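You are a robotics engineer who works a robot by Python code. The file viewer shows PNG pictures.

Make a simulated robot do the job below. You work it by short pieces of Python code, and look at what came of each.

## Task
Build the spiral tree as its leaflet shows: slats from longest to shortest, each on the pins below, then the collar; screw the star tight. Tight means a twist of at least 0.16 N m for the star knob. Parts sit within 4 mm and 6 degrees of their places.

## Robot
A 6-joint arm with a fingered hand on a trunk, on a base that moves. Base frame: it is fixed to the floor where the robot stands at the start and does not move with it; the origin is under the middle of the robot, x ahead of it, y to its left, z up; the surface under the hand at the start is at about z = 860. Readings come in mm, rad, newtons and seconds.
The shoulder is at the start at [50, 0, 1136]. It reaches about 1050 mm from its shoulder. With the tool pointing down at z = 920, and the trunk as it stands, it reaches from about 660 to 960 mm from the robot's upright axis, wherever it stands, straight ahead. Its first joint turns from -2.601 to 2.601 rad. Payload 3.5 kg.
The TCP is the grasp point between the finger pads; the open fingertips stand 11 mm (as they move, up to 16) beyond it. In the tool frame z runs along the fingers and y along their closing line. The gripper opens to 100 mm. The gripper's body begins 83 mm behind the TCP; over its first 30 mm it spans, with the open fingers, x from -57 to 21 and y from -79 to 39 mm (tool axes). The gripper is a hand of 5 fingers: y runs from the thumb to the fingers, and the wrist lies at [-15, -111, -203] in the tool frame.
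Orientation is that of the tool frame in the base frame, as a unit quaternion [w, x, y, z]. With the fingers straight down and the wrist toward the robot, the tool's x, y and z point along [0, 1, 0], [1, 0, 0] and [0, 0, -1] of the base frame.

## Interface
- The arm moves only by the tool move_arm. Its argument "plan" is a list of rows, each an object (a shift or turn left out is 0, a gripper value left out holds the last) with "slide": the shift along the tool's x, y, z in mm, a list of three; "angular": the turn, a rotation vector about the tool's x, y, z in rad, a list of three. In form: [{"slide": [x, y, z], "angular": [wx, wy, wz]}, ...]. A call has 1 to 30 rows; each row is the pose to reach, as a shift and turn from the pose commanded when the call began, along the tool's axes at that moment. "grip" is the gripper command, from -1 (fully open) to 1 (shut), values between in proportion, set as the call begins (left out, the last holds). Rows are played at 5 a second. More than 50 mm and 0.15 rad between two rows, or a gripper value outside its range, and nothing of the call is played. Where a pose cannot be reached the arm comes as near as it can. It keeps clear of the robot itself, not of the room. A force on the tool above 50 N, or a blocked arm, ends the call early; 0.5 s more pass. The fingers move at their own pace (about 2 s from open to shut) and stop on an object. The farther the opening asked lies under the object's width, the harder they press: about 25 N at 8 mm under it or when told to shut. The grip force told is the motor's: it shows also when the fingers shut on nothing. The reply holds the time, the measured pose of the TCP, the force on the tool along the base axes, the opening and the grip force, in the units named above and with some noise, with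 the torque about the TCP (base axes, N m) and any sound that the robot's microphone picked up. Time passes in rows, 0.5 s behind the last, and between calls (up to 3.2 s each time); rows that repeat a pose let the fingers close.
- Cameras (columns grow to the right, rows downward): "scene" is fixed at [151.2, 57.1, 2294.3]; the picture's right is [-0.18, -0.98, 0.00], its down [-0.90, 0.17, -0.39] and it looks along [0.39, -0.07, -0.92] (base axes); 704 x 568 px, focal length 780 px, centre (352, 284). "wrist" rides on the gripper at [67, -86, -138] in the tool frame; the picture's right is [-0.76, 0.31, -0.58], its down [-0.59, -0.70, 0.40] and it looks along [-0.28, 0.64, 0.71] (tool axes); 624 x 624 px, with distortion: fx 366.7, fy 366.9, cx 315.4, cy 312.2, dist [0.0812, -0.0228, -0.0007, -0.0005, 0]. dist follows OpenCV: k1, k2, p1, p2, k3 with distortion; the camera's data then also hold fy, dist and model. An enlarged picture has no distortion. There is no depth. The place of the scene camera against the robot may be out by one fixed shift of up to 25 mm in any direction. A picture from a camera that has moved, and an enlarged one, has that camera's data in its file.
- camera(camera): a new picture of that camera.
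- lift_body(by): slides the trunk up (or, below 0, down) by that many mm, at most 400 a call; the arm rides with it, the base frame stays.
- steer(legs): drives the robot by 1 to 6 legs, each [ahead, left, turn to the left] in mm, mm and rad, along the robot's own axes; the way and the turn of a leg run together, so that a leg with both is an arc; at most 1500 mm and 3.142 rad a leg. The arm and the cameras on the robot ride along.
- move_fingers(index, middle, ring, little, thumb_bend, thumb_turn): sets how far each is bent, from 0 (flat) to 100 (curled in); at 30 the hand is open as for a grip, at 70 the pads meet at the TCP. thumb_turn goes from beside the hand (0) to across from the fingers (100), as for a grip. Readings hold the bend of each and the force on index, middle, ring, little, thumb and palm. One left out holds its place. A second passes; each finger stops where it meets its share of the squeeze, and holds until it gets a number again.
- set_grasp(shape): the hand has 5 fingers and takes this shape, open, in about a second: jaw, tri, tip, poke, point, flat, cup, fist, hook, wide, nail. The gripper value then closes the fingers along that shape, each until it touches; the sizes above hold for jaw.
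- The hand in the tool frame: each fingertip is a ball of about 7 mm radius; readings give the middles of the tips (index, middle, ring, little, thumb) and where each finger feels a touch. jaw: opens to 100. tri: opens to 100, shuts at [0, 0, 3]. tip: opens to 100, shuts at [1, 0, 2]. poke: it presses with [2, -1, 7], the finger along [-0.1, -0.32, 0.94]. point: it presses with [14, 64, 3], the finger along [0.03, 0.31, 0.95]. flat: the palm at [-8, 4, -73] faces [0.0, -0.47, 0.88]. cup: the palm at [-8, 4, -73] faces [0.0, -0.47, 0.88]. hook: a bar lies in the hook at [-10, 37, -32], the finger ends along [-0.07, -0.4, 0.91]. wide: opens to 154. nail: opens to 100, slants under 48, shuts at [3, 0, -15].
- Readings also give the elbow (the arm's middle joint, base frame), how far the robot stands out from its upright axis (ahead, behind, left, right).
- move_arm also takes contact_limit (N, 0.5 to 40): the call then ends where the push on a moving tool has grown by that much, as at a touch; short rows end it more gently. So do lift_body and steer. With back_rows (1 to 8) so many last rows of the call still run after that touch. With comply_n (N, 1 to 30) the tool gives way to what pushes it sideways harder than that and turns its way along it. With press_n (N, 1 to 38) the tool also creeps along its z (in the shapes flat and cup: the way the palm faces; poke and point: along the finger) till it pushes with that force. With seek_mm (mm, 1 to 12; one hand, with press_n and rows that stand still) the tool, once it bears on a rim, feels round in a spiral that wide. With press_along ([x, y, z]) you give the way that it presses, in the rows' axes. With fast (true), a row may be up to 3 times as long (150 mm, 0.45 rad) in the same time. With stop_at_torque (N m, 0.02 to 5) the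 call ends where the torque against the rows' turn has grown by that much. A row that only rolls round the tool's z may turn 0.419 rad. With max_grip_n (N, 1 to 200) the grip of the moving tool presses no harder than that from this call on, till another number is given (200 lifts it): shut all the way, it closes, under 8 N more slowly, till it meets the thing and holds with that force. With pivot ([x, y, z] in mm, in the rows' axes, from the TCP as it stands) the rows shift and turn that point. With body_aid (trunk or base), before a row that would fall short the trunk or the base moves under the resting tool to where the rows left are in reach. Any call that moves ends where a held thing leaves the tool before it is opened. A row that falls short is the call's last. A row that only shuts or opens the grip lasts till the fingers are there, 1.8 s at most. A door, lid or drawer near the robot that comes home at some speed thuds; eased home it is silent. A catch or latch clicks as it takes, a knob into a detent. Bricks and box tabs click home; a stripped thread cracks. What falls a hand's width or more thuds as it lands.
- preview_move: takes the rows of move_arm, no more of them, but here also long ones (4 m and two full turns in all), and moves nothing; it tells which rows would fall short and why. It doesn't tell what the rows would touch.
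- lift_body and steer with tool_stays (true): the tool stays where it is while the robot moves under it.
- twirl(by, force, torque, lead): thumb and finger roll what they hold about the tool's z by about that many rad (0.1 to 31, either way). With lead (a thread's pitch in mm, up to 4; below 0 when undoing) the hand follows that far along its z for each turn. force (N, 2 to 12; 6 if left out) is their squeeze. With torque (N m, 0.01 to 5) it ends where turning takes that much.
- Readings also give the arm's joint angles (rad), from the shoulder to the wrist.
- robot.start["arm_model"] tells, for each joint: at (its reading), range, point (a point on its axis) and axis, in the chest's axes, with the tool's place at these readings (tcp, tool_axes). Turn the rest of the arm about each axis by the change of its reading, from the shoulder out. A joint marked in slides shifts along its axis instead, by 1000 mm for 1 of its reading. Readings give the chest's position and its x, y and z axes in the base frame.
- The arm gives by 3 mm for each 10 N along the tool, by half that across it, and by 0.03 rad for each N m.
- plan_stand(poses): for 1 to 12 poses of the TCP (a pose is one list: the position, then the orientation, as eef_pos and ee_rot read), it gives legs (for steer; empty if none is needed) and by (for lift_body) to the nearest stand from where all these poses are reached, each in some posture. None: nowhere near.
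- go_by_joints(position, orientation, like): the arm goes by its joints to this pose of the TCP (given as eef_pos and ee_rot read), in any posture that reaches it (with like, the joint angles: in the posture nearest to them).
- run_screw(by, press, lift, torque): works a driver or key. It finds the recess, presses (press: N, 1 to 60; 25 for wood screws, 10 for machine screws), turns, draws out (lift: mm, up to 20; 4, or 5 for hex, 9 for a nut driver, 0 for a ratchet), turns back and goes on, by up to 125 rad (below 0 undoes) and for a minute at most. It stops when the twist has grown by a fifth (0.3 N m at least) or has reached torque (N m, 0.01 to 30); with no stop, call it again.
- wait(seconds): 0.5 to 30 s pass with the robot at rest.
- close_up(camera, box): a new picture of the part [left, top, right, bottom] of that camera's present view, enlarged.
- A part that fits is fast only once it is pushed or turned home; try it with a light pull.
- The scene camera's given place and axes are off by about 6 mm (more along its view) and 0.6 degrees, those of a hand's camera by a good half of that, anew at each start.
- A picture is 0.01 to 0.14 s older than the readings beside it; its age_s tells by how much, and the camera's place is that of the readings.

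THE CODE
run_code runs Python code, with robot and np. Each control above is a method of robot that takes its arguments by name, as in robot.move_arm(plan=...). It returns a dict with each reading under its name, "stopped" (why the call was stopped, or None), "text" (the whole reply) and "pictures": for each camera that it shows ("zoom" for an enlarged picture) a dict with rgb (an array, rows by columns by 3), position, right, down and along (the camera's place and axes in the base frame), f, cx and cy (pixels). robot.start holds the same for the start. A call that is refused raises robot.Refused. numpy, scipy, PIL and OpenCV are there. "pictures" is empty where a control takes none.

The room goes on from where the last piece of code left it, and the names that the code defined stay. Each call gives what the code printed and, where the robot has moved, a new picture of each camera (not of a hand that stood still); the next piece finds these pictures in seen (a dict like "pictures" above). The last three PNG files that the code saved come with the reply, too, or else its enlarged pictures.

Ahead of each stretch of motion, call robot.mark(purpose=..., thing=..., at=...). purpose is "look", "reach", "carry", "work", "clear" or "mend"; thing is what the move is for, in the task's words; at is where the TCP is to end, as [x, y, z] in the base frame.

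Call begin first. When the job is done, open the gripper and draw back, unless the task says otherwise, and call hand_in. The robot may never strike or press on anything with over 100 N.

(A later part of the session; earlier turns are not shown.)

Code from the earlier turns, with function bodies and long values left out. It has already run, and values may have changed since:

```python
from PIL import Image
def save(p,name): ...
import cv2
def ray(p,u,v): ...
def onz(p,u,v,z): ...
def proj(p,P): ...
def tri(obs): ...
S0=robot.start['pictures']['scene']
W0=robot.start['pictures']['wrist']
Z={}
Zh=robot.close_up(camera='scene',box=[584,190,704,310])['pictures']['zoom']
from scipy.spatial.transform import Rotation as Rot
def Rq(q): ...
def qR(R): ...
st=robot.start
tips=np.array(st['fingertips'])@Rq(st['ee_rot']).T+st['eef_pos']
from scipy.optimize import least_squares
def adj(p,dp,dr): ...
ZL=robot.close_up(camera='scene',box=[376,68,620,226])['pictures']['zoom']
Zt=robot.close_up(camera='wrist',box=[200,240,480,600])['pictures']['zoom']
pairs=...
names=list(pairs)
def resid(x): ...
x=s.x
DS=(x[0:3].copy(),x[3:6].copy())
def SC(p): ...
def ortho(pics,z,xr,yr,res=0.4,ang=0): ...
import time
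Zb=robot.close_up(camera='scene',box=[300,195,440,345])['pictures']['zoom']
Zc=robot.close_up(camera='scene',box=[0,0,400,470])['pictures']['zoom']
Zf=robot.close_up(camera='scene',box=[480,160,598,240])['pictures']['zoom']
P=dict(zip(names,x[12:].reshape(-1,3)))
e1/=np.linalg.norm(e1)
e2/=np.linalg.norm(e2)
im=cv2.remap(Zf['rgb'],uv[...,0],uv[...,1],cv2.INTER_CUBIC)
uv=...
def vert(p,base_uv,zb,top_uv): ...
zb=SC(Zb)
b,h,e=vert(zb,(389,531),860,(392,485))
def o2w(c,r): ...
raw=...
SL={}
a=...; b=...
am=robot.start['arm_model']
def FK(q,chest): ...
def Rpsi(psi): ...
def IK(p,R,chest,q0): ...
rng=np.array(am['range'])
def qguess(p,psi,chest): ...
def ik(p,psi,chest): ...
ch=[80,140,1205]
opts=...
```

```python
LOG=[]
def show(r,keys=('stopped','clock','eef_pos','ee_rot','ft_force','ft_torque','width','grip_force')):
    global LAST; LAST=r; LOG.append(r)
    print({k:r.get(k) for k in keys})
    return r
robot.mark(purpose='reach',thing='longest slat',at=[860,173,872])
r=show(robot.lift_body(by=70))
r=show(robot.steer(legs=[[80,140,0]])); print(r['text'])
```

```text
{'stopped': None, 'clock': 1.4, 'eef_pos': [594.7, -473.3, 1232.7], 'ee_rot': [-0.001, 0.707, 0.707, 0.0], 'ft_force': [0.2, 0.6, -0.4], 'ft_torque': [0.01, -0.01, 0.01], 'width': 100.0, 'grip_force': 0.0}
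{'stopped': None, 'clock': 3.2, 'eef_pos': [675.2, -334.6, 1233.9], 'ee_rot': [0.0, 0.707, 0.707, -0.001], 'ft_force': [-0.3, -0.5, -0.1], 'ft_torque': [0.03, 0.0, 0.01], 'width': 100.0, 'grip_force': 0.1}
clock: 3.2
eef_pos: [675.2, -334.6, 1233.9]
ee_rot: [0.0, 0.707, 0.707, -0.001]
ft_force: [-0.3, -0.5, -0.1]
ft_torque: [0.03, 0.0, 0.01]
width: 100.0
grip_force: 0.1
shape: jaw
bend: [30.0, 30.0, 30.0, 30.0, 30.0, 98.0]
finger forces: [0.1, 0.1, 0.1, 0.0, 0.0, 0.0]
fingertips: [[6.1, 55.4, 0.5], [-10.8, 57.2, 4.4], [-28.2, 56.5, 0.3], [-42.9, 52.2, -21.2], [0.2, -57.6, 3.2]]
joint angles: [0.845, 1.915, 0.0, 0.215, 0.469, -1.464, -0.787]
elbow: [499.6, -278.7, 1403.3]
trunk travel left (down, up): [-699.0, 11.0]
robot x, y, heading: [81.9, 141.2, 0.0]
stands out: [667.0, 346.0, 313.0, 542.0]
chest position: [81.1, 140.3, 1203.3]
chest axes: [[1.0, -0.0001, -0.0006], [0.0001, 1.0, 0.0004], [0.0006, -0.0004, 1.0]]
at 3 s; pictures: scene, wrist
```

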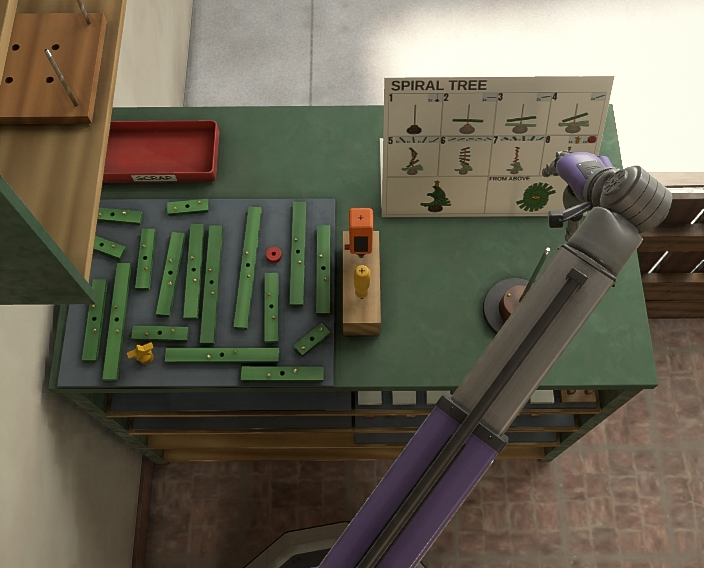

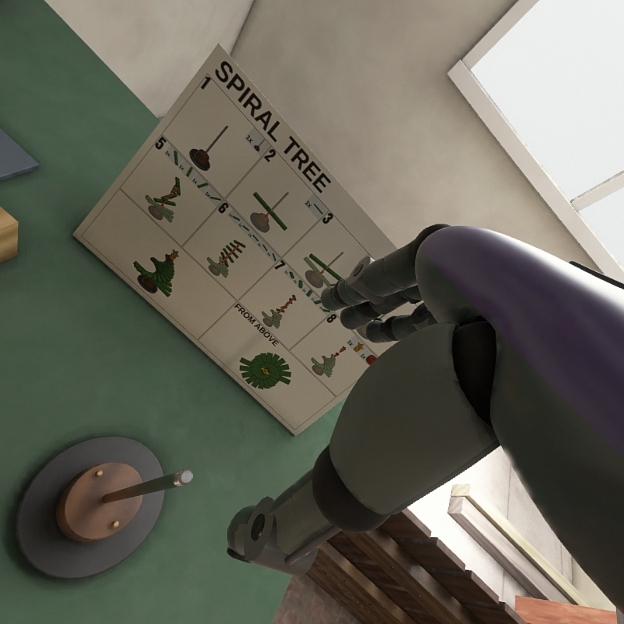

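```python
W1=seen['wrist']; S1=seen['scene']
print({k:v for k,v in W1.items() if k!='rgb'})
Z1a=robot.close_up(camera='wrist',box=[50,430,210,590])['pictures']['zoom']; save(Z1a,'s1.png')
Z1b=robot.close_up(camera='wrist',box=[40,20,460,440])['pictures']['zoom']; save(Z1b,'s2.png')
Z1c=robot.close_up(camera='scene',box=[520,130,690,300])['pictures']['zoom']; save(Z1c,'s3.png')
for n in names: print(n,proj(Z1a if n in('tip','foot','p1','p2') else Z1b,P[n]))
for i in range(3):
    p=robot.camera(camera='wrist'); w=p['pictures']['wrist']; print(w['position'],w['right']*1000,w['along']*1000,p.get('eef_pos'),p.get('clock'))
```

```text
{'position': array([ 591.1, -267. , 1372.1]), 'right': array([ 0.31, -0.76,  0.57]), 'down': array([-0.7 , -0.59, -0.4 ]), 'along': array([ 0.64, -0.28, -0.72]), 'f': 366.7, 'cx': 315.4, 'cy': 312.2, 'fy': 366.9, 'dist': array([ 0.08, -0.02, -0.  , -0.  ,  0.  ]), 'model': 'radial', 'age_s': 0.056}
tip [527.59 188.27]
foot [225.99 265.34]
p1 [195.35 168.19]
p2 [264.37 361.47]
LTR [616.7  427.91]
LBR [378.07 615.31]
LBL [ 48.58 314.42]
LM [229.86 470.03]
[ 591.1 -267.  1372.1] [ 308.7 -757.6  575. ] [ 638.7 -282.9 -715.5] None None
[ 591.1 -267.  1372.1] [ 308.7 -757.6  575. ] [ 638.7 -282.9 -715.5] None None
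[ 591.1 -267.  1372.1] [ 308.7 -757.6  575. ] [ 638.7 -282.9 -715.5] None None
at 3 s; pictures: s1.png, s2.png, s3.png
```

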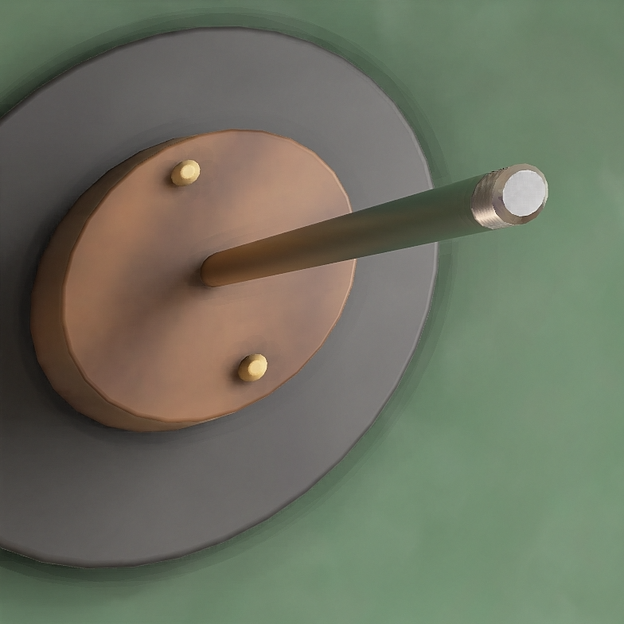

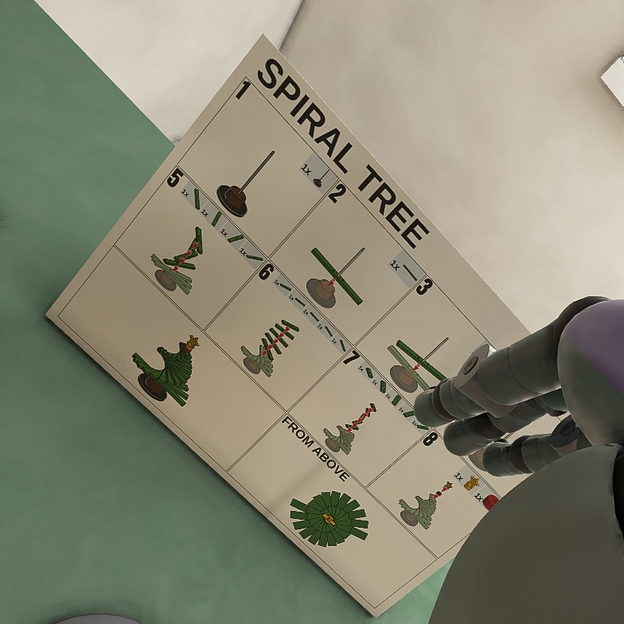

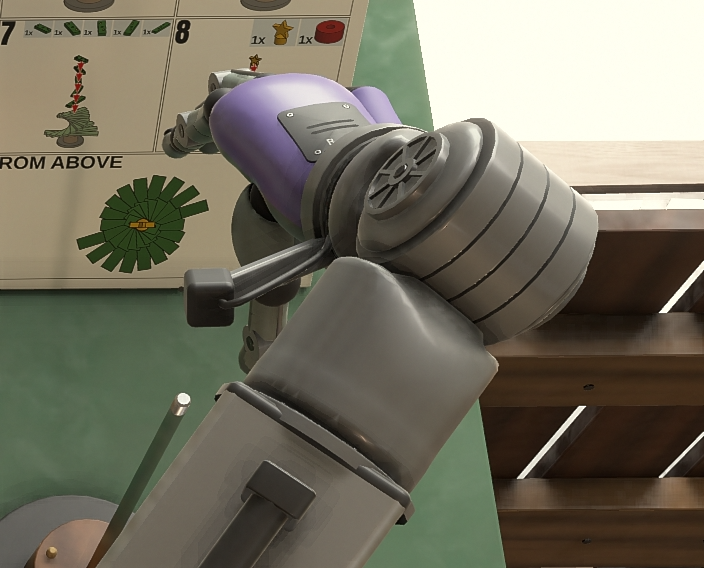

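```python
def camR(p): 
    M=np.array([p['right'],p['down'],p['along']],float).T; U,_,Vt=np.linalg.svd(M); return U@Vt
def wadj(p,m,v=None):
    R=camR(p); q=dict(p); pos=np.array(p['position'],float)+R@m[:3]; R2=R@Rot.from_rotvec(m[3:6]).as_matrix()
    if v is not None:
        Rv=Rot.from_rotvec(v[3:]).as_matrix(); pos=pos+v[:3]; R2=Rv@R2
    q['position']=pos; q['right'],q['down'],q['along']=R2.T; return q
OBS=[]  # (view, pic, point name, u, v, sigma)
for n in names:
    (a,u,v),(b,u2,v2)=pairs[n]; sg=2.5 if n=='foot' else 1.0
    OBS+= [('S',a,n,u,v,sg),('W0',b,n,u2,v2,sg)]
OBS+=[('W1',Z1a,'tip',524.5,192.5,1),('W1',Z1a,'foot',219,268,2.5),('W1',Z1a,'p1',189.5,171,1),('W1',Z1a,'p2',257,365.5,1),
('W1',Z1b,'LBL',45.5,315,1),('W1',Z1b,'LBR',374,615,1),('W1',Z1b,'LM',227,471,1),('W1',Z1b,'LTL',262.5,34.5,1),('S',ZL,'LTL',24,85,1)]
PT=dict(P); PT['LTL']=np.array([1040,-130,1123.])
FIX=[('S',Zh,tips[0],371,163,5),('W0',Zt,tips[0],302,103,3),('W0',Zt,tips[2],380,162,3)]
MW=np.zeros(6); MS=np.r_[DS[0],DS[1]]; VW={}
def extra(Pp):
    r=list((Pp['tip'][:2]-Pp['foot'][:2])/0.3)+[(Pp['p1'][2]-Pp['p2'][2])/0.2,(Pp['LBL'][2]-Pp['LBR'][2])/0.5,(Pp['LTL'][2]-Pp['LTR'][2])/0.5,(Pp['LBL'][2]-863)/10]
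    r+=list(((Pp['p1']+Pp['p2'])[:2]/2-Pp['tip'][:2])/0.3)
    return r
def BA(verbose=True):
    global MW,MS,VW,DS
    views=sorted({o[0] for o in OBS if o[0]!='S'}); pn=sorted({o[2] for o in OBS})
    nv=len(views)
    def unpack(x): return x[:6],x[6:12],{v:x[12+6*i:18+6*i] for i,v in enumerate(views)},dict(zip(pn,x[12+6*nv:].reshape(-1,3)))
    groups={}
    for o in OBS: groups.setdefault((o[0],id(o[1])),[]).append(o)
    def f(x,lab=None):
        ms,mw,vw,Pp=unpack(x); r=[]
        def cam(v,p): return adj(p,ms[:3],ms[3:]) if v=='S' else wadj(p,mw,vw[v])
        for (v,_),os_ in groups.items():
            c=cam(v,os_[0][1]); uv=np.atleast_2d(proj(c,[Pp[o[2]] for o in os_]))
            for o,w in zip(os_,uv):
                e=(w-o[3:5])/o[5]; r+=list(e)
                if lab is not None and np.abs(e).max()>2: lab.append((v,o[2],e))
        for v,p,X,u,w,sg in FIX:
            c=cam(v,p) if v=='S' else wadj(p,mw)
            r+=list((proj(c,X)-[u,w])/sg)
        r+=list(ms[:3]/15)+list(ms[3:]/0.007)+list(mw[:3]/2)+list(mw[3:]/0.004)
        for v in views: r+=list(vw[v][:3]/0.5)+list(vw[v][3:]/0.002)
        return np.array(r+extra(Pp))
    x0=np.concatenate([MS,MW]+[VW.get(v,np.zeros(6)) for v in views]+[PT[n] for n in pn])
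    s=least_squares(f,x0,x_scale='jac',loss='soft_l1',f_scale=2)
    MS,MW,VW,Pp=unpack(s.x); PT.update(Pp); DS=(MS[:3],MS[3:])
    sd=np.sqrt(np.diag(np.linalg.pinv(s.jac.T@s.jac))); _,sw,_,sp=unpack(sd)
    lab=[];f(s.x,lab)
    print('cost',s.cost,'MS',MS[:3],MS[3:]*1000,'MW',MW[:3],MW[3:]*1000,'+-',sw[:3],sw[3:]*1000); print(lab)
    if verbose:
        for n in pn: print(n,PT[n],sp[n])
        for v in views: print(v,VW[v][:3],VW[v][3:]*1000)
BA()
d=PT['p1']-PT['p2']; print(np.degrees(np.arctan2(d[1],d[0])),np.linalg.norm(d))
```

```text
cost 12.548049029424355 MS [-3.26 24.11  5.36] [5.61 1.83 7.96] MW [-1.8  -0.58  0.92] [-0.9   1.55 -1.61] +- [0.77 0.79 1.9 ] [2.43 2.15 2.51]
[]
LBL [ 888.87 -104.42  863.02] [2.89 2.21 4.14]
LBR [ 817.8  -521.62  863.05] [2.52 2.02 4.16]
LM [ 856.17 -314.07  871.69] [2.85 1.44 4.5 ]
LTL [1038.24 -129.82 1124.05] [3.83 2.2  2.46]
LTR [ 967.32 -548.06 1124.01] [3.61 2.1  2.45]
foot [ 639.18 -326.06  910.07] [1.46 1.07 3.51]
p1 [ 654.15 -305.83  915.86] [1.51 1.1  3.06]
p2 [ 624.14 -346.18  915.87] [1.45 1.08 3.06]
tip [ 639.17 -326.05 1141.76] [1.43 1.02 1.71]
W0 [ 0.08  0.07 -0.1 ] [0.51 1.37 0.14]
W1 [ 0.01 -0.17  0.17] [-1.86 -1.93 -0.44]
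53.363525805231056 50.28881170891774
at 3 s; pictures: none, as the robot has not moved
```

```python
from scipy.interpolate import BSpline
CMD=dict(p=np.array([675.6,-333.5,1233.8]),R=Rpsi(0),psi=0.0)
CH=np.array([81.3,140.6,1204.])
def psi_of(R,near):
    a=np.degrees(np.arctan2(R[1,1],R[0,1])); return a+360*np.round((near-a)/360)
def mkpath(wps,vmax=42,wmax=0.135,acc=14,blend=70,vend=None):
    """wps: list of (x,y,z,psi); corners rounded; returns samples a row apart"""
    pts=[np.r_[CMD['p'],CMD['psi']]]+[np.array(w,float) for w in wps]
    k=vmax/np.degrees(wmax); Wt=np.array([1,1,1,k])
    def nrm(d): d=d*Wt; return max(np.linalg.norm(d[:3]),abs(d[3]))
    dense=[pts[0]]
    bl=blend if hasattr(blend,'__len__') else [blend]*len(pts)
    for i in range(1,len(pts)-1):
        a,b,c=pts[i-1],pts[i],pts[i+1]; la,lc=nrm(a-b),nrm(c-b)
        ra=min(bl[i-1],la*(0.9 if i==1 else 0.5)); rc=min(bl[i-1],lc*(0.9 if i==len(pts)-2 else 0.5))
        A=b+(a-b)*ra/la; C=b+(c-b)*rc/lc
        for t in np.linspace(0,1,21): dense.append((1-t)**2*A+2*t*(1-t)*b+t*t*C)
    dense.append(pts[-1]); dense=np.array(dense)
    s=np.r_[0,np.cumsum([nrm(d) for d in np.diff(dense,axis=0)])]; Ltot=s[-1]
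    for n in range(1,200):
        v=np.minimum(vmax,np.minimum(acc*(np.arange(n)+0.7),acc*(n-np.arange(n)-0.5)))
        if v.sum()>=Ltot: break
    ss=np.cumsum(v)/v.sum()*Ltot
    return np.stack([np.interp(ss,s,dense[:,j]) for j in range(4)],1)
TILT=np.eye(3)
def rows_of(path,tilt=None):
    rows=[]; R0=CMD['R']; T0=Rpsi(CMD['psi']).T@R0; T1=T0 if tilt is None else tilt
    dT=Rot.from_matrix(T0.T@T1).as_rotvec(); n=len(path); prev=np.zeros(3)
    for i,w in enumerate(path):
        R=Rpsi(w[3])@T0@Rot.from_rotvec(dT*(i+1)/n).as_matrix()
        rv=Rot.from_matrix(R0.T@R).as_rotvec(); an=np.linalg.norm(rv)
        if an>1e-6:
            alt=rv*(an-2*np.pi)/an
            if np.linalg.norm(alt-prev)<np.linalg.norm(rv-prev): rv=alt
        prev=rv
        rows.append(dict(slide=[float(v) for v in R0.T@(w[:3]-CMD['p'])],angular=[float(v) for v in rv]))
    return rows,R
def check(path):
    out=[]
    for i,w in enumerate(path):
        q,bad=ik(w[:3],w[3],CH)
        if bad: out.append((i,bad,q.round(2)))
    return out
def meas(r):
    return np.array(r['eef_pos'],float),Rq(r['ee_rot'])
def play(path,tilt=None,quiet=False,**kw):
    rows,R=rows_of(path,tilt); assert len(rows)<=30,len(rows)
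    r=robot.move_arm(plan=rows,**kw); global LAST; LAST=r; LOG.append(r)
    p,Rm=meas(r)
    if r['stopped'] or kw.get('press_n') or kw.get('comply_n'):
        CMD['p']=p; CMD['R']=Rm; CMD['psi']=psi_of(Rm,path[-1][3] if not r['stopped'] else CMD['psi'])
    else:
        CMD['p']=np.array(path[-1][:3],float); CMD['R']=R; CMD['psi']=float(path[-1][3])
    r['cmd']=(CMD['p'].copy(),CMD['R'].copy())
    if not quiet: print('t',r['clock'],'stop',r['stopped'],'pos',p,'err',p-path[-1][:3],'rot err mrad',Rot.from_matrix(Rm@R.T).as_rotvec()*1000,'F',r['ft_force'],'T',r['ft_torque'],'w',r['width'],'gf',r['grip_force'],r.get('sound',''))
    return r
path=mkpath([(830,125,1175,70)])
print(len(path),check(path)); print(robot.preview_move(plan=rows_of(path)[0])['text'])
r=play(path,grip=0.3); print(r['text'])
```

```text
15 []
would fall short: row 9, 10, 11, 12, 13, 14, 15 (row 9: the arm would meet the robot's body; short by 25.0 mm and 0.07 rad; no clear posture reaches the last pose from here; it does with the base 0.0 mm ahead and -200.0 to the left; it does with the tool turned by [0.105, -0.244, 0.0] rad about the base axes; with body_aid the robot looks for a place from which the rows are in reach)
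fingertips at the last pose, as now bent (base frame): [[843.0, 179.0, 1175.0], [859.0, 175.0, 1171.0], [875.0, 169.0, 1175.0], [888.0, 160.0, 1196.0], [810.0, 70.0, 1172.0]]
t 5.5 stop None pos [ 765.6  -67.1 1198.2] err [ -64.4 -192.1   23.2] rot err mrad [  -3.98    0.7  -511.14] F [0.2, -0.5, 0.0] T [0.01, 0.02, 0.01] w 33.2 gf 0.0 
clock: 5.5
eef_pos: [765.6, -67.1, 1198.2]
ee_rot: [0.0, 0.417, 0.909, -0.002]
ft_force: [0.2, -0.5, 0.0]
ft_torque: [0.01, 0.02, 0.01]
width: 33.2
grip_force: 0.0
shape: jaw
bend: [56.0, 56.0, 56.0, 56.0, 57.0, 100.0]
finger forces: [0.1, 0.0, 0.0, 0.0, 0.1, 0.0]
fingertips: [[5.8, 23.6, 4.2], [-11.3, 25.3, 4.2], [-26.8, 25.4, 1.0], [-42.7, 27.8, -10.2], [0.5, -24.8, 3.1]]
joint angles: [0.478, 1.878, 0.0, 0.182, 0.59, -1.599, -1.087]
elbow: [605.8, -107.5, 1372.7]
out of reach, approached as far as the arm can: row 9 (row 9: the arm would meet the robot's body; short by 24.0 mm and 0.07 rad)
joints allow a turn about the tool's z of: [2.793, 0.0]
trunk travel left (down, up): [-699.0, 11.0]
robot x, y, heading: [81.7, 141.0, 0.0]
stands out: [750.0, 346.0, 313.0, 351.0]
chest position: [81.2, 140.5, 1203.3]
chest axes: [[1.0, -0.0001, -0.0008], [0.0001, 1.0, 0.0], [0.0008, 0.0, 1.0]]
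at 6 s; pictures: scene, wrist
```

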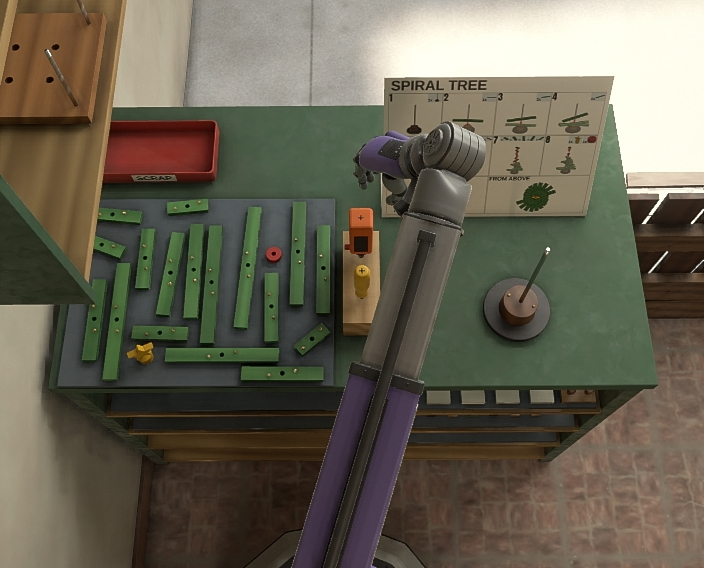

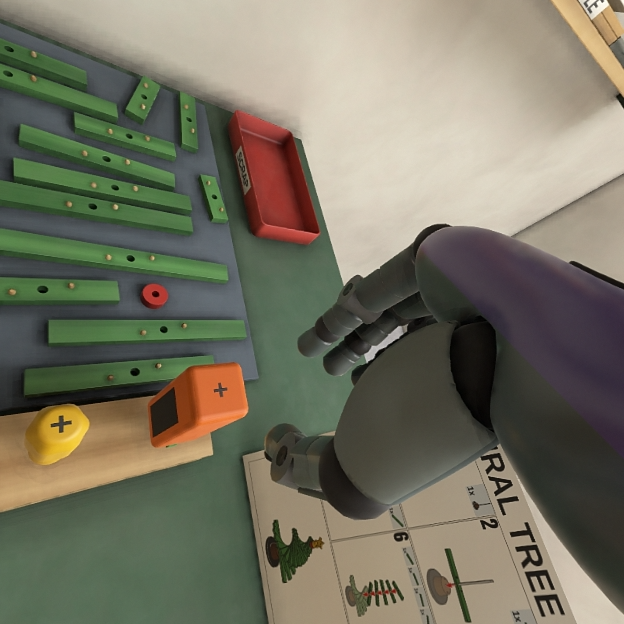

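```python
W2=seen['wrist']
pv=robot.preview_move(plan=[dict(slide=[0,0,0],angular=[0,0,0])]); print(pv)
Z2a=robot.close_up(camera='wrist',box=[500,0,624,124])['pictures']['zoom']; save(Z2a,'s1.png')
Z2b=robot.close_up(camera='wrist',box=[0,30,330,360])['pictures']['zoom']; save(Z2b,'s2.png')
Z2c=robot.close_up(camera='wrist',box=[230,260,470,520])['pictures']['zoom']; save(Z2c,'s3.png')
```

```text
{'stopped': None, 'text': 'every row is in reach\nfingertips at the last pose, as now bent (base frame): [[779.0, -47.0, 1196.0], [791.0, -59.0, 1196.0], [801.0, -71.0, 1199.0], [813.0, -82.0, 1211.0], [746.0, -83.0, 1197.0]]', 'every row is in reach': '', 'fingertips at the last pose, as now bent (base frame)': [[779.0, -47.0, 1196.0], [791.0, -59.0, 1196.0], [801.0, -71.0, 1199.0], [813.0, -82.0, 1211.0], [746.0, -83.0, 1197.0]], 'pictures': {}}
at 6 s; pictures: scene, wrist, s1.png, s2.png, s3.png
```

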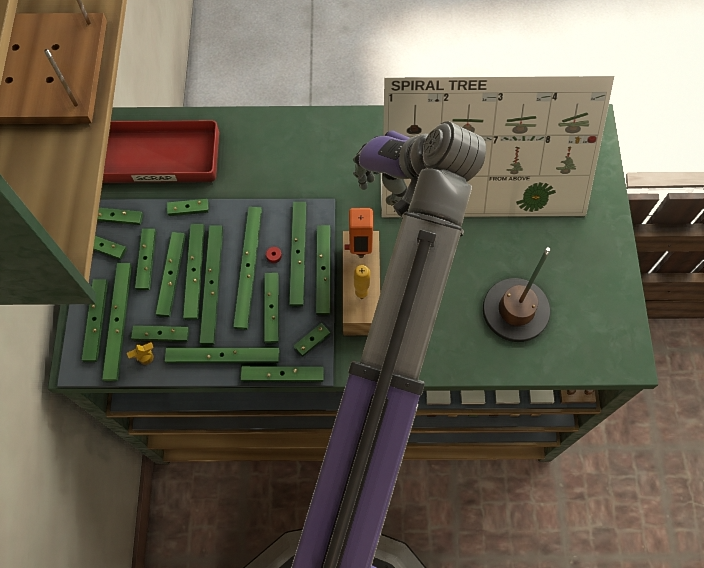

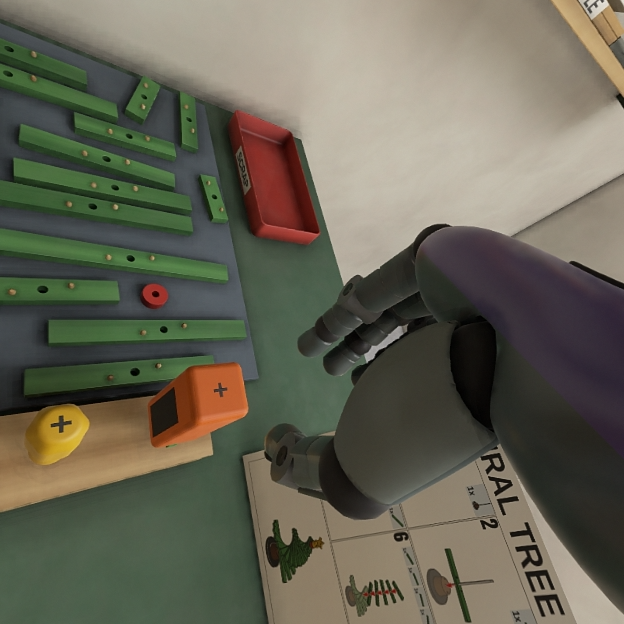

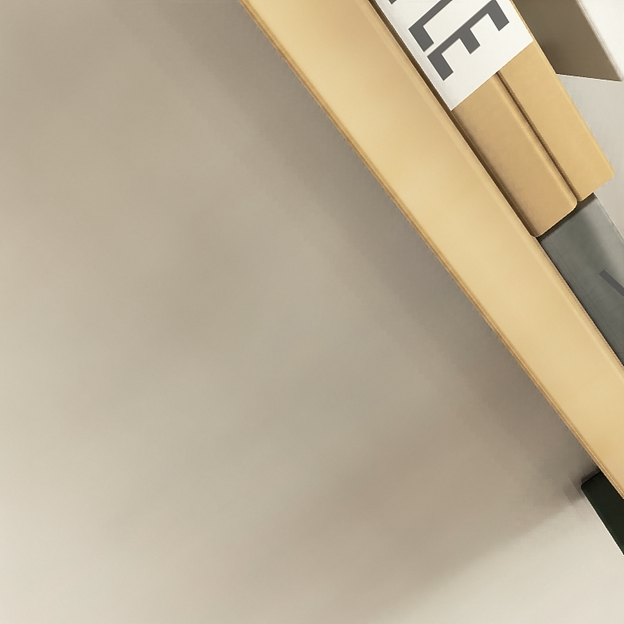

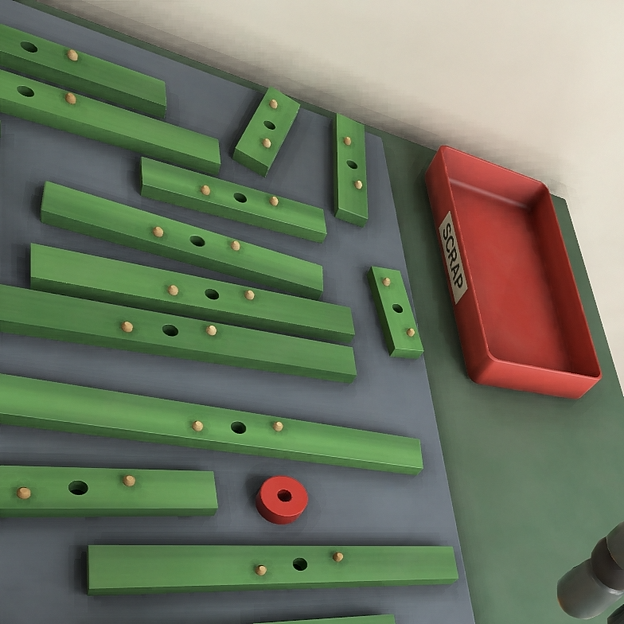

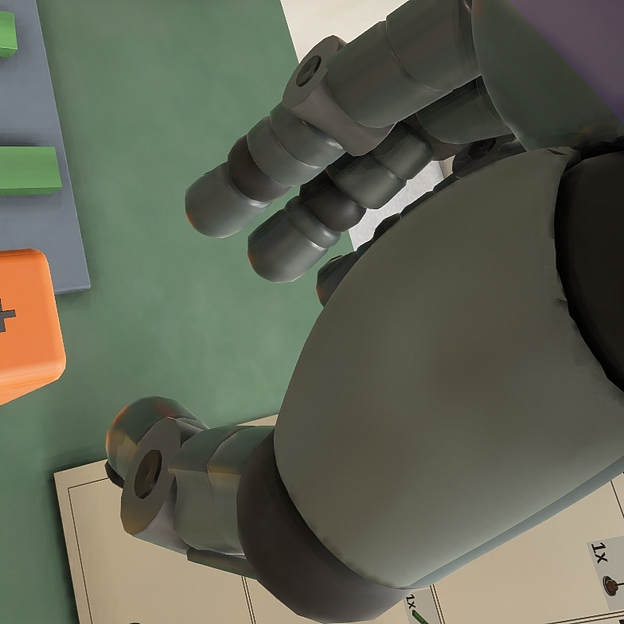

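```python
def sync(verbose=False):
    """commanded pose, from previews (they move nothing)"""
    key='fingertips at the last pose, as now bent (base frame)'
    rs=np.random.RandomState(0); S=[];Y=[]
    for i in range(8):
        s=rs.uniform(-1,1,3); s=s/np.linalg.norm(s)*rs.uniform(500,900)
        S.append(s); Y.append(np.array(robot.preview_move(plan=[dict(slide=[float(v) for v in s],angular=[0,0,0])])[key]))
    ft=np.array(LAST['fingertips']); A=np.concatenate([ft+s for s in S]); B=np.concatenate(Y)
    R=Rot.align_vectors(B-B.mean(0),A-A.mean(0))[0].as_matrix(); p=B.mean(0)-R@A.mean(0)
    if verbose: print('sync',p,p-CMD['p'],Rot.from_matrix(R@CMD['R'].T).as_rotvec()*1000,np.abs(A@R.T+p-B).max())
    CMD['p']=p;CMD['R']=R;CMD['psi']=psi_of(R,CMD['psi'])
CMD['psi']=40.; t=time.time(); sync(True); print(CMD['psi'],time.time()-t, Rot.from_matrix(Rpsi(CMD['psi']).T@CMD['R']).as_rotvec()*1000)
w=wadj(Z2a,MW); sa=SC(Z['a'])
def plane(p,a,b):
    o,d1=ray(p,*a);_,d2=ray(p,*b);n=np.cross(d1,d2);return n/np.linalg.norm(n),o
n1,o1=plane(w,(241,0),(624,497))
for uv in [(183,0),(111,540)]:
    o,d=ray(sa,*uv); X=o+d*((o1-o)@n1)/(d@n1); print('cabinet edge',X,'u',X[:2]@[0.172,0.985],'v',X[:2]@[0.985,-0.172])
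holes=dict(I=(28.5,48),C=(25.5,91.5),O=(269,125),M=(351.5,164.5),L=(240,198),H=(197.5,241),F=(212,294),B=(170.5,331),P=(398,309),A=(238,428),K=(78,488),D=(300,564.5))
SC0=(np.array([-4.63,23.78,4.03]),np.array([5,0.44,8.45])/1000)
for n in SL:
    X=np.r_[SL[n]['c'],874]; SL[n]['uv']=proj(adj(S0,*SC0),X)
for n,uv in holes.items():
    PT['h'+n]=np.r_[SL[n]['c'],874]
    OBS+=[('S',S0,'h'+n,*SL[n]['uv'],0.25),('W2',Z2b,'h'+n,*uv,1.0)]
BA()
print('orange',tri([(SC(Zb),318,86),(wadj(W2,MW,VW['W2']),220,390)]),'yellow',tri([(SC(Zb),321,287),(wadj(W2,MW,VW['W2']),61,424)]))
```

```text
sync [ 764.36  -67.34 1200.17] [ -65.64 -192.34   25.17] [   0.44    0.73 -513.41] 1.0829281818372465
40.58365259480152 6.54196572303772 [0.06 0.84 0.  ]
cabinet edge [ 770.75  345.56 1315.56] u 472.9485529537947 v 699.7549331991586
cabinet edge [ 627.26  369.24 1316.02] u 471.5847925921116 v 554.3390360672788
cost 15.419736572219033 MS [ 1.45 20.41 -4.94] [5.07 1.8  7.46] MW [-1.48 -0.16  2.23] [ 0.75  1.79 -2.34] +- [0.77 0.73 2.  ] [2.21 2.15 2.31]
[]
LBL [ 886.28 -107.41  866.89] [2.7  1.53 3.7 ]
LBR [ 816.01 -520.64  866.93] [2.49 2.01 3.73]
LM [ 854.03 -315.07  875.39] [2.77 1.35 4.13]
LTL [1033.94 -132.41 1125.61] [3.33 1.62 2.45]
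LTR [ 963.71 -546.67 1125.56] [3.25 2.03 2.45]
foot [ 639.41 -327.08  912.26] [1.55 1.   3.35]
hA [819.89 175.74 882.35] [2.66 2.52 4.99]
hB [795.94 250.82 882.5 ] [2.55 2.86 4.57]
hC [749.76 438.6  883.9 ] [2.72 3.72 4.24]
hD [832.93  74.02 880.52] [3.01 2.01 6.12]
hF [829.16 282.75 883.29] [2.73 3.07 4.58]
hH [830.46 328.7  882.95] [2.78 3.3  4.5 ]
hI [758.67 481.05 883.56] [2.84 3.95 4.27]
hK [724.55 141.74 882.74] [2.13 2.17 4.62]
hL [871.71 375.47 883.1 ] [3.01 3.59 4.54]
hM [980.92 433.74 884.21] [3.57 4.06 4.71]
hO [915.73 459.02 884.03] [3.3  4.08 4.57]
hP [974.38 281.76 882.02] [3.52 3.29 4.95]
p1 [ 654.22 -307.03  918.02] [1.6  0.98 2.9 ]
p2 [ 624.45 -347.1   918.03] [1.53 1.04 2.9 ]
tip [ 639.41 -327.04 1141.84] [1.52 0.96 1.86]
W0 [ 0.16  0.09 -0.07] [1.11 1.18 0.11]
W1 [-0.22 -0.35  0.1 ] [-2.7  -0.89 -1.34]
W2 [0.14 0.13 0.05] [ 0.52 -1.11  1.03]
orange (array([ 780.56,  -43.58, 1082.71]), [np.float64(0.003969001352426785), np.float64(0.003969001352869089)]) yellow (array([ 692.48,  -29.63, 1054.81]), [np.float64(0.507381027053143), np.float64(0.5073810270532166)])
at 6 s; pictures: scene, wrist
```

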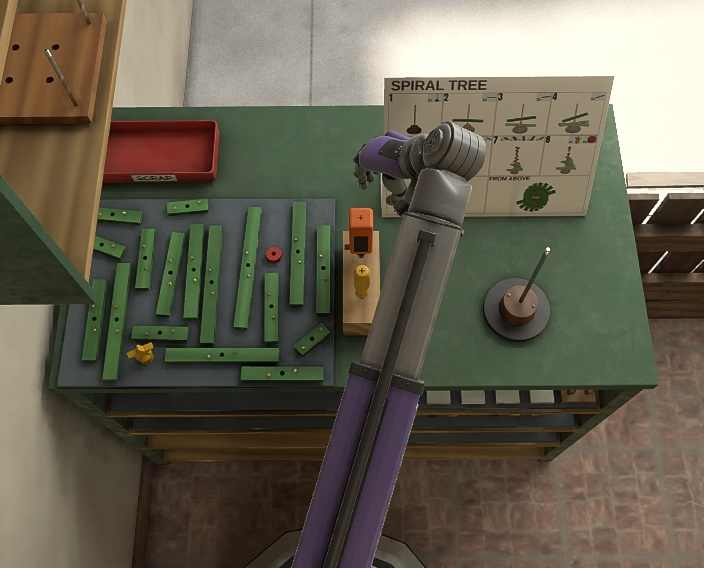

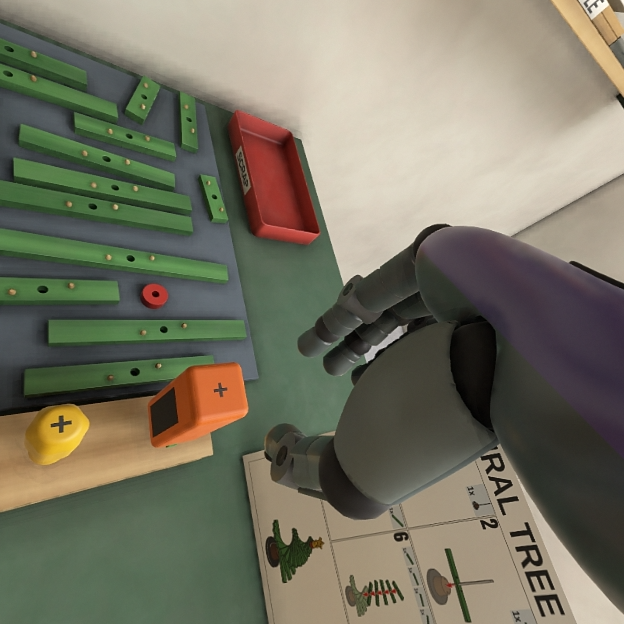

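```python
def pv(wps):
    rows,_=rows_of(np.array(wps,float),np.eye(3)); t=robot.preview_move(plan=rows)['text']; return t.split('\n')[0]
def pvs(wps):
    t=pv(wps); return 'ok' if t.startswith('every') else t[:95]
for z in (872,950,1050,1150,1190):
    for psi in (40,50,60,70,80,90,110,140,170):
        print('A',z,psi,pvs([(820,150,1000,0),(860,173,z,0),(860,173,z,psi)]),ik((860,173,z),psi,CH)[0][4:])
```

```text
A 872 40 ok [ 0.54 -0.96 -1.  ]
A 872 50 ok [ 0.6  -1.06 -1.18]
A 872 60 ok [ 0.64 -1.17 -1.34]
A 872 70 ok [ 0.66 -1.28 -1.49]
A 872 80 ok [ 0.66 -1.39 -1.63]
A 872 90 ok [ 0.64 -1.5  -1.76]
A 872 110 ok [ 0.58 -1.69 -2.02]
A 872 140 would fall short: row 3 (row 3: joint 3 at its end (1 is at the shoulder); short by 3.0 mm and  [ 0.41 -1.92 -2.44]
A 872 170 would fall short: row 3 (row 3: joint 3 at its end (1 is at the shoulder); short by 3.0 mm and  [ 0.14 -2.05 -2.91]
A 950 40 ok [ 0.51 -1.06 -0.93]
A 950 50 ok [ 0.57 -1.16 -1.11]
A 950 60 ok [ 0.62 -1.26 -1.27]
A 950 70 ok [ 0.64 -1.37 -1.42]
A 950 80 ok [ 0.65 -1.48 -1.56]
A 950 90 ok [ 0.64 -1.58 -1.7 ]
A 950 110 ok [ 0.59 -1.77 -1.96]
A 950 140 would fall short: row 3 (row 3: joint 3 at its end (1 is at the shoulder); short by 2.0 mm and  [ 0.42 -2.01 -2.4 ]
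A 950 170 would fall short: row 3 (row 3: joint 3 at its end (1 is at the shoulder); short by 1.0 mm and  [ 0.15 -2.14 -2.9 ]
A 1050 40 ok [ 0.47 -1.19 -0.85]
A 1050 50 ok [ 0.54 -1.28 -1.03]
A 1050 60 ok [ 0.59 -1.38 -1.19]
A 1050 70 ok [ 0.63 -1.48 -1.34]
A 1050 80 would fall short: row 3 (row 3: the arm would meet the robot's body; short by 0.0 mm and 0.087  [ 0.64 -1.59 -1.48]
A 1050 90 would fall short: row 3 (row 3: the arm would meet the robot's body; short by 0.0 mm and 0.244  [ 0.65 -1.69 -1.62]
A 1050 110 would fall short: row 3 (row 3: the arm would meet the robot's body; short by 0.0 mm and 0.611  [ 0.61 -1.88 -1.89]
A 1050 140 would fall short: row 3 (row 3: the arm would meet the robot's body; short by 0.0 mm and 1.134  [ 0.45 -2.12 -2.34]
A 1050 170 would fall short: row 3 (row 3: the arm would meet the robot's body; short by 0.0 mm and 1.658  [ 0.16 -2.26 -2.87]
A 1150 40 ok [ 0.45 -1.33 -0.78]
A 1150 50 ok [ 0.53 -1.41 -0.95]
A 1150 60 ok [ 0.58 -1.5  -1.11]
A 1150 70 would fall short: row 3 (row 3: the arm would meet the robot's body; short by 0.0 mm and 0.105  [ 0.63 -1.59 -1.26]
A 1150 80 would fall short: row 3 (row 3: the arm would meet the robot's body; short by 0.0 mm and 0.279  [ 0.65 -1.69 -1.4 ]
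A 1150 90 would fall short: row 3 (row 3: the arm would meet the robot's body; short by 0.0 mm and 0.436  [ 0.66 -1.79 -1.54]
A 1150 110 would fall short: row 3 (row 3: the arm would meet the robot's body; short by 0.0 mm and 0.803  [ 0.64 -1.98 -1.81]
A 1150 140 would fall short: row 3 (row 3: the arm would meet the robot's body; short by 0.0 mm and 1.326  [ 0.49 -2.22 -2.27]
A 1150 170 would fall short: row 3 (row 3: the arm would meet the robot's body; short by 0.0 mm and 1.85 r [ 0.18 -2.37 -2.85]
A 1190 40 ok [ 0.44 -1.38 -0.76]
A 1190 50 ok [ 0.52 -1.46 -0.92]
A 1190 60 ok [ 0.58 -1.54 -1.08]
A 1190 70 would fall short: row 3 (row 3: the arm would meet the robot's body; short by 0.0 mm and 0.122  [ 0.63 -1.64 -1.23]
A 1190 80 would fall short: row 3 (row 3: the arm would meet the robot's body; short by 0.0 mm and 0.297  [ 0.65 -1.73 -1.37]
A 1190 90 would fall short: row 3 (row 3: the arm would meet the robot's body; short by 0.0 mm and 0.471  [ 0.67 -1.83 -1.5 ]
A 1190 110 would fall short: row 3 (row 3: the arm would meet the robot's body; short by 0.0 mm and 0.82 r [ 0.65 -2.02 -1.78]
A 1190 140 would fall short: row 3 (row 3: the arm would meet the robot's body; short by 0.0 mm and 1.344  [ 0.5  -2.27 -2.24]
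A 1190 170 would fall short: row 3 (row 3: the arm would meet the robot's body; short by 0.0 mm and 1.868  [ 0.19 -2.42 -2.83]
at 6 s; pictures: scene, wrist
```

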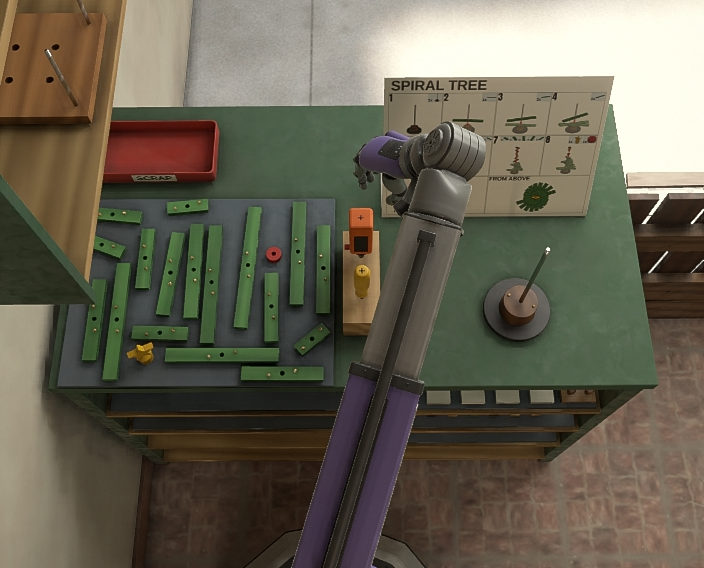

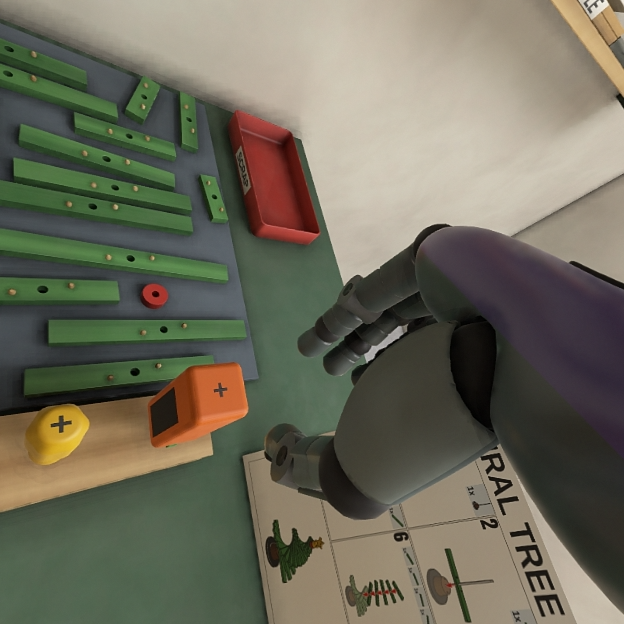

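```python
# nominal camera pose in the tool frame, from the logged readings
def cam_in_tool(w,r):
    p,R=meas(r); return R.T@(w['position']-p), R.T@camR(w)
cs=[cam_in_tool(W0,st),cam_in_tool(W1,LOG[1]),cam_in_tool(W2,LOG[2])]
for c in cs: print(c[0],c[1].T.ravel()*1000)
CT_p=np.mean([c[0] for c in cs],0); CT_R=Rot.from_matrix([c[1] for c in cs]).mean().as_matrix()
def toolcam(p):
    q=dict(p); q['position']=CT_p; q['right'],q['down'],q['along']=CT_R.T; return wadj(q,MW)
def onplane(p,u,v,ax,val):
    o,d=ray(p,u,v); return o+d*(val-o[ax])/d[ax]
tc=toolcam(Z2c)
print('tips px',proj(tc,np.array(LAST['fingertips'])))
print('thumb IP',onplane(tc,147,473,0,9.5),'thumb mcp',onplane(tc,345,515,0,0),'index pip',onplane(tc,309,71,0,15),'index dip',onplane(tc,258,163,0,6),'index base',onplane(tc,450,40,0,6))
def upd_map(ztop):
    for n,(c,a,b) in raw.items():
        f=lambda q: onz(SC(S0),*proj(adj(S0,*SC0),np.r_[o2w(*q),874]),ztop)[:2]
        d=f(a)-f(b); SL[n].update(c=f(c),th=np.degrees(np.arctan2(d[1],d[0])),L=np.linalg.norm(d))
upd_map(882.5)
for n in SL: print(n,SL[n]['c'],round(SL[n]['th'],1),round(SL[n]['L'],1))
```

```text
[  65.6   -84.9  -138.81] [-757.42  308.41 -575.5  -588.42 -704.42  396.92 -282.98  639.28  715.01]
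[  67.4   -84.3  -138.18] [-758.45  307.88 -574.43 -587.63 -704.24  398.42 -281.87  639.73  715.05]
[  64.69  -86.07 -139.5 ] [-757.12  306.56 -576.88 -588.93 -702.46  399.64 -282.72  642.32  712.39]
tips px [[218.5  204.62]
 [281.5  243.7 ]
 [343.56 278.37]
 [434.2  295.01]
 [157.42 430.4 ]]
thumb IP [  9.5  -39.87 -17.88] thumb mcp [  0.   -44.58 -51.79] index pip [ 15.    32.97 -31.97] index dip [ 6.   29.77 -6.77] index base [  6.    31.27 -58.37]
A [820.03 175.77] -13.3 261.7
B [795.93 250.83] -10.1 250.4
C [750.24 438.96] -9.7 237.9
D [832.26  74.07] -10.1 225.9
E [643.99 247.06] 80.0 213.5
F [829.51 282.87] -9.3 202.2
G [787.34  29.69] -9.6 189.6
H [830.54 328.78] -14.9 177.3
I [759.16 481.41] -9.8 165.7
J [588.13 139.99] 79.7 153.3
K [724.8  141.81] -7.6 142.3
L [872.01 375.61] -9.8 129.9
M [982.03 434.2 ] 72.7 117.8
N [708.73 359.05] 78.1 106.2
O [916.47 459.46] 58.6 94.8
P [974.  281.7] 86.2 82.1
Q [645.3   74.76] 121.2 69.3
at 6 s; pictures: none, as the robot has not moved
```

```python
def go(wps,tilt=np.eye(3),grip=None,pk={},**kw):
    path=mkpath(wps,**pk); rows,_=rows_of(path,tilt)
    t=robot.preview_move(plan=rows)['text'].split('\n')[0]
    if not t.startswith('every'): raise RuntimeError(t)
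    if grip is not None: kw['grip']=grip
    return play(path,tilt,**kw)
def grip_pose(c,psi,off):
    return np.array(c[:2])-off*Rpsi(psi)[:2,0]
g=grip_pose(SL['A']['c'],76.7,45); print(g)
r=go([(g[0]-8,g[1],1120,55),(g[0],g[1],922,76.7)],pk=dict(blend=110))
W3=robot.camera(camera='wrist')['pictures']['wrist']
Z3=robot.close_up(camera='wrist',box=[40,160,400,520])['pictures']['zoom']; save(Z3,'s1.png')
```

```text
[863.82 165.42]
t 9.3 stop None pos [863.4 165.6 920.8] err [-0.42  0.18 -1.2 ] rot err mrad [-0.   -0.    1.53] F [0.2, 0.4, 0.1] T [0.0, -0.03, -0.04] w 33.2 gf 0.0
at 9 s; pictures: scene, wrist, s1.png
```

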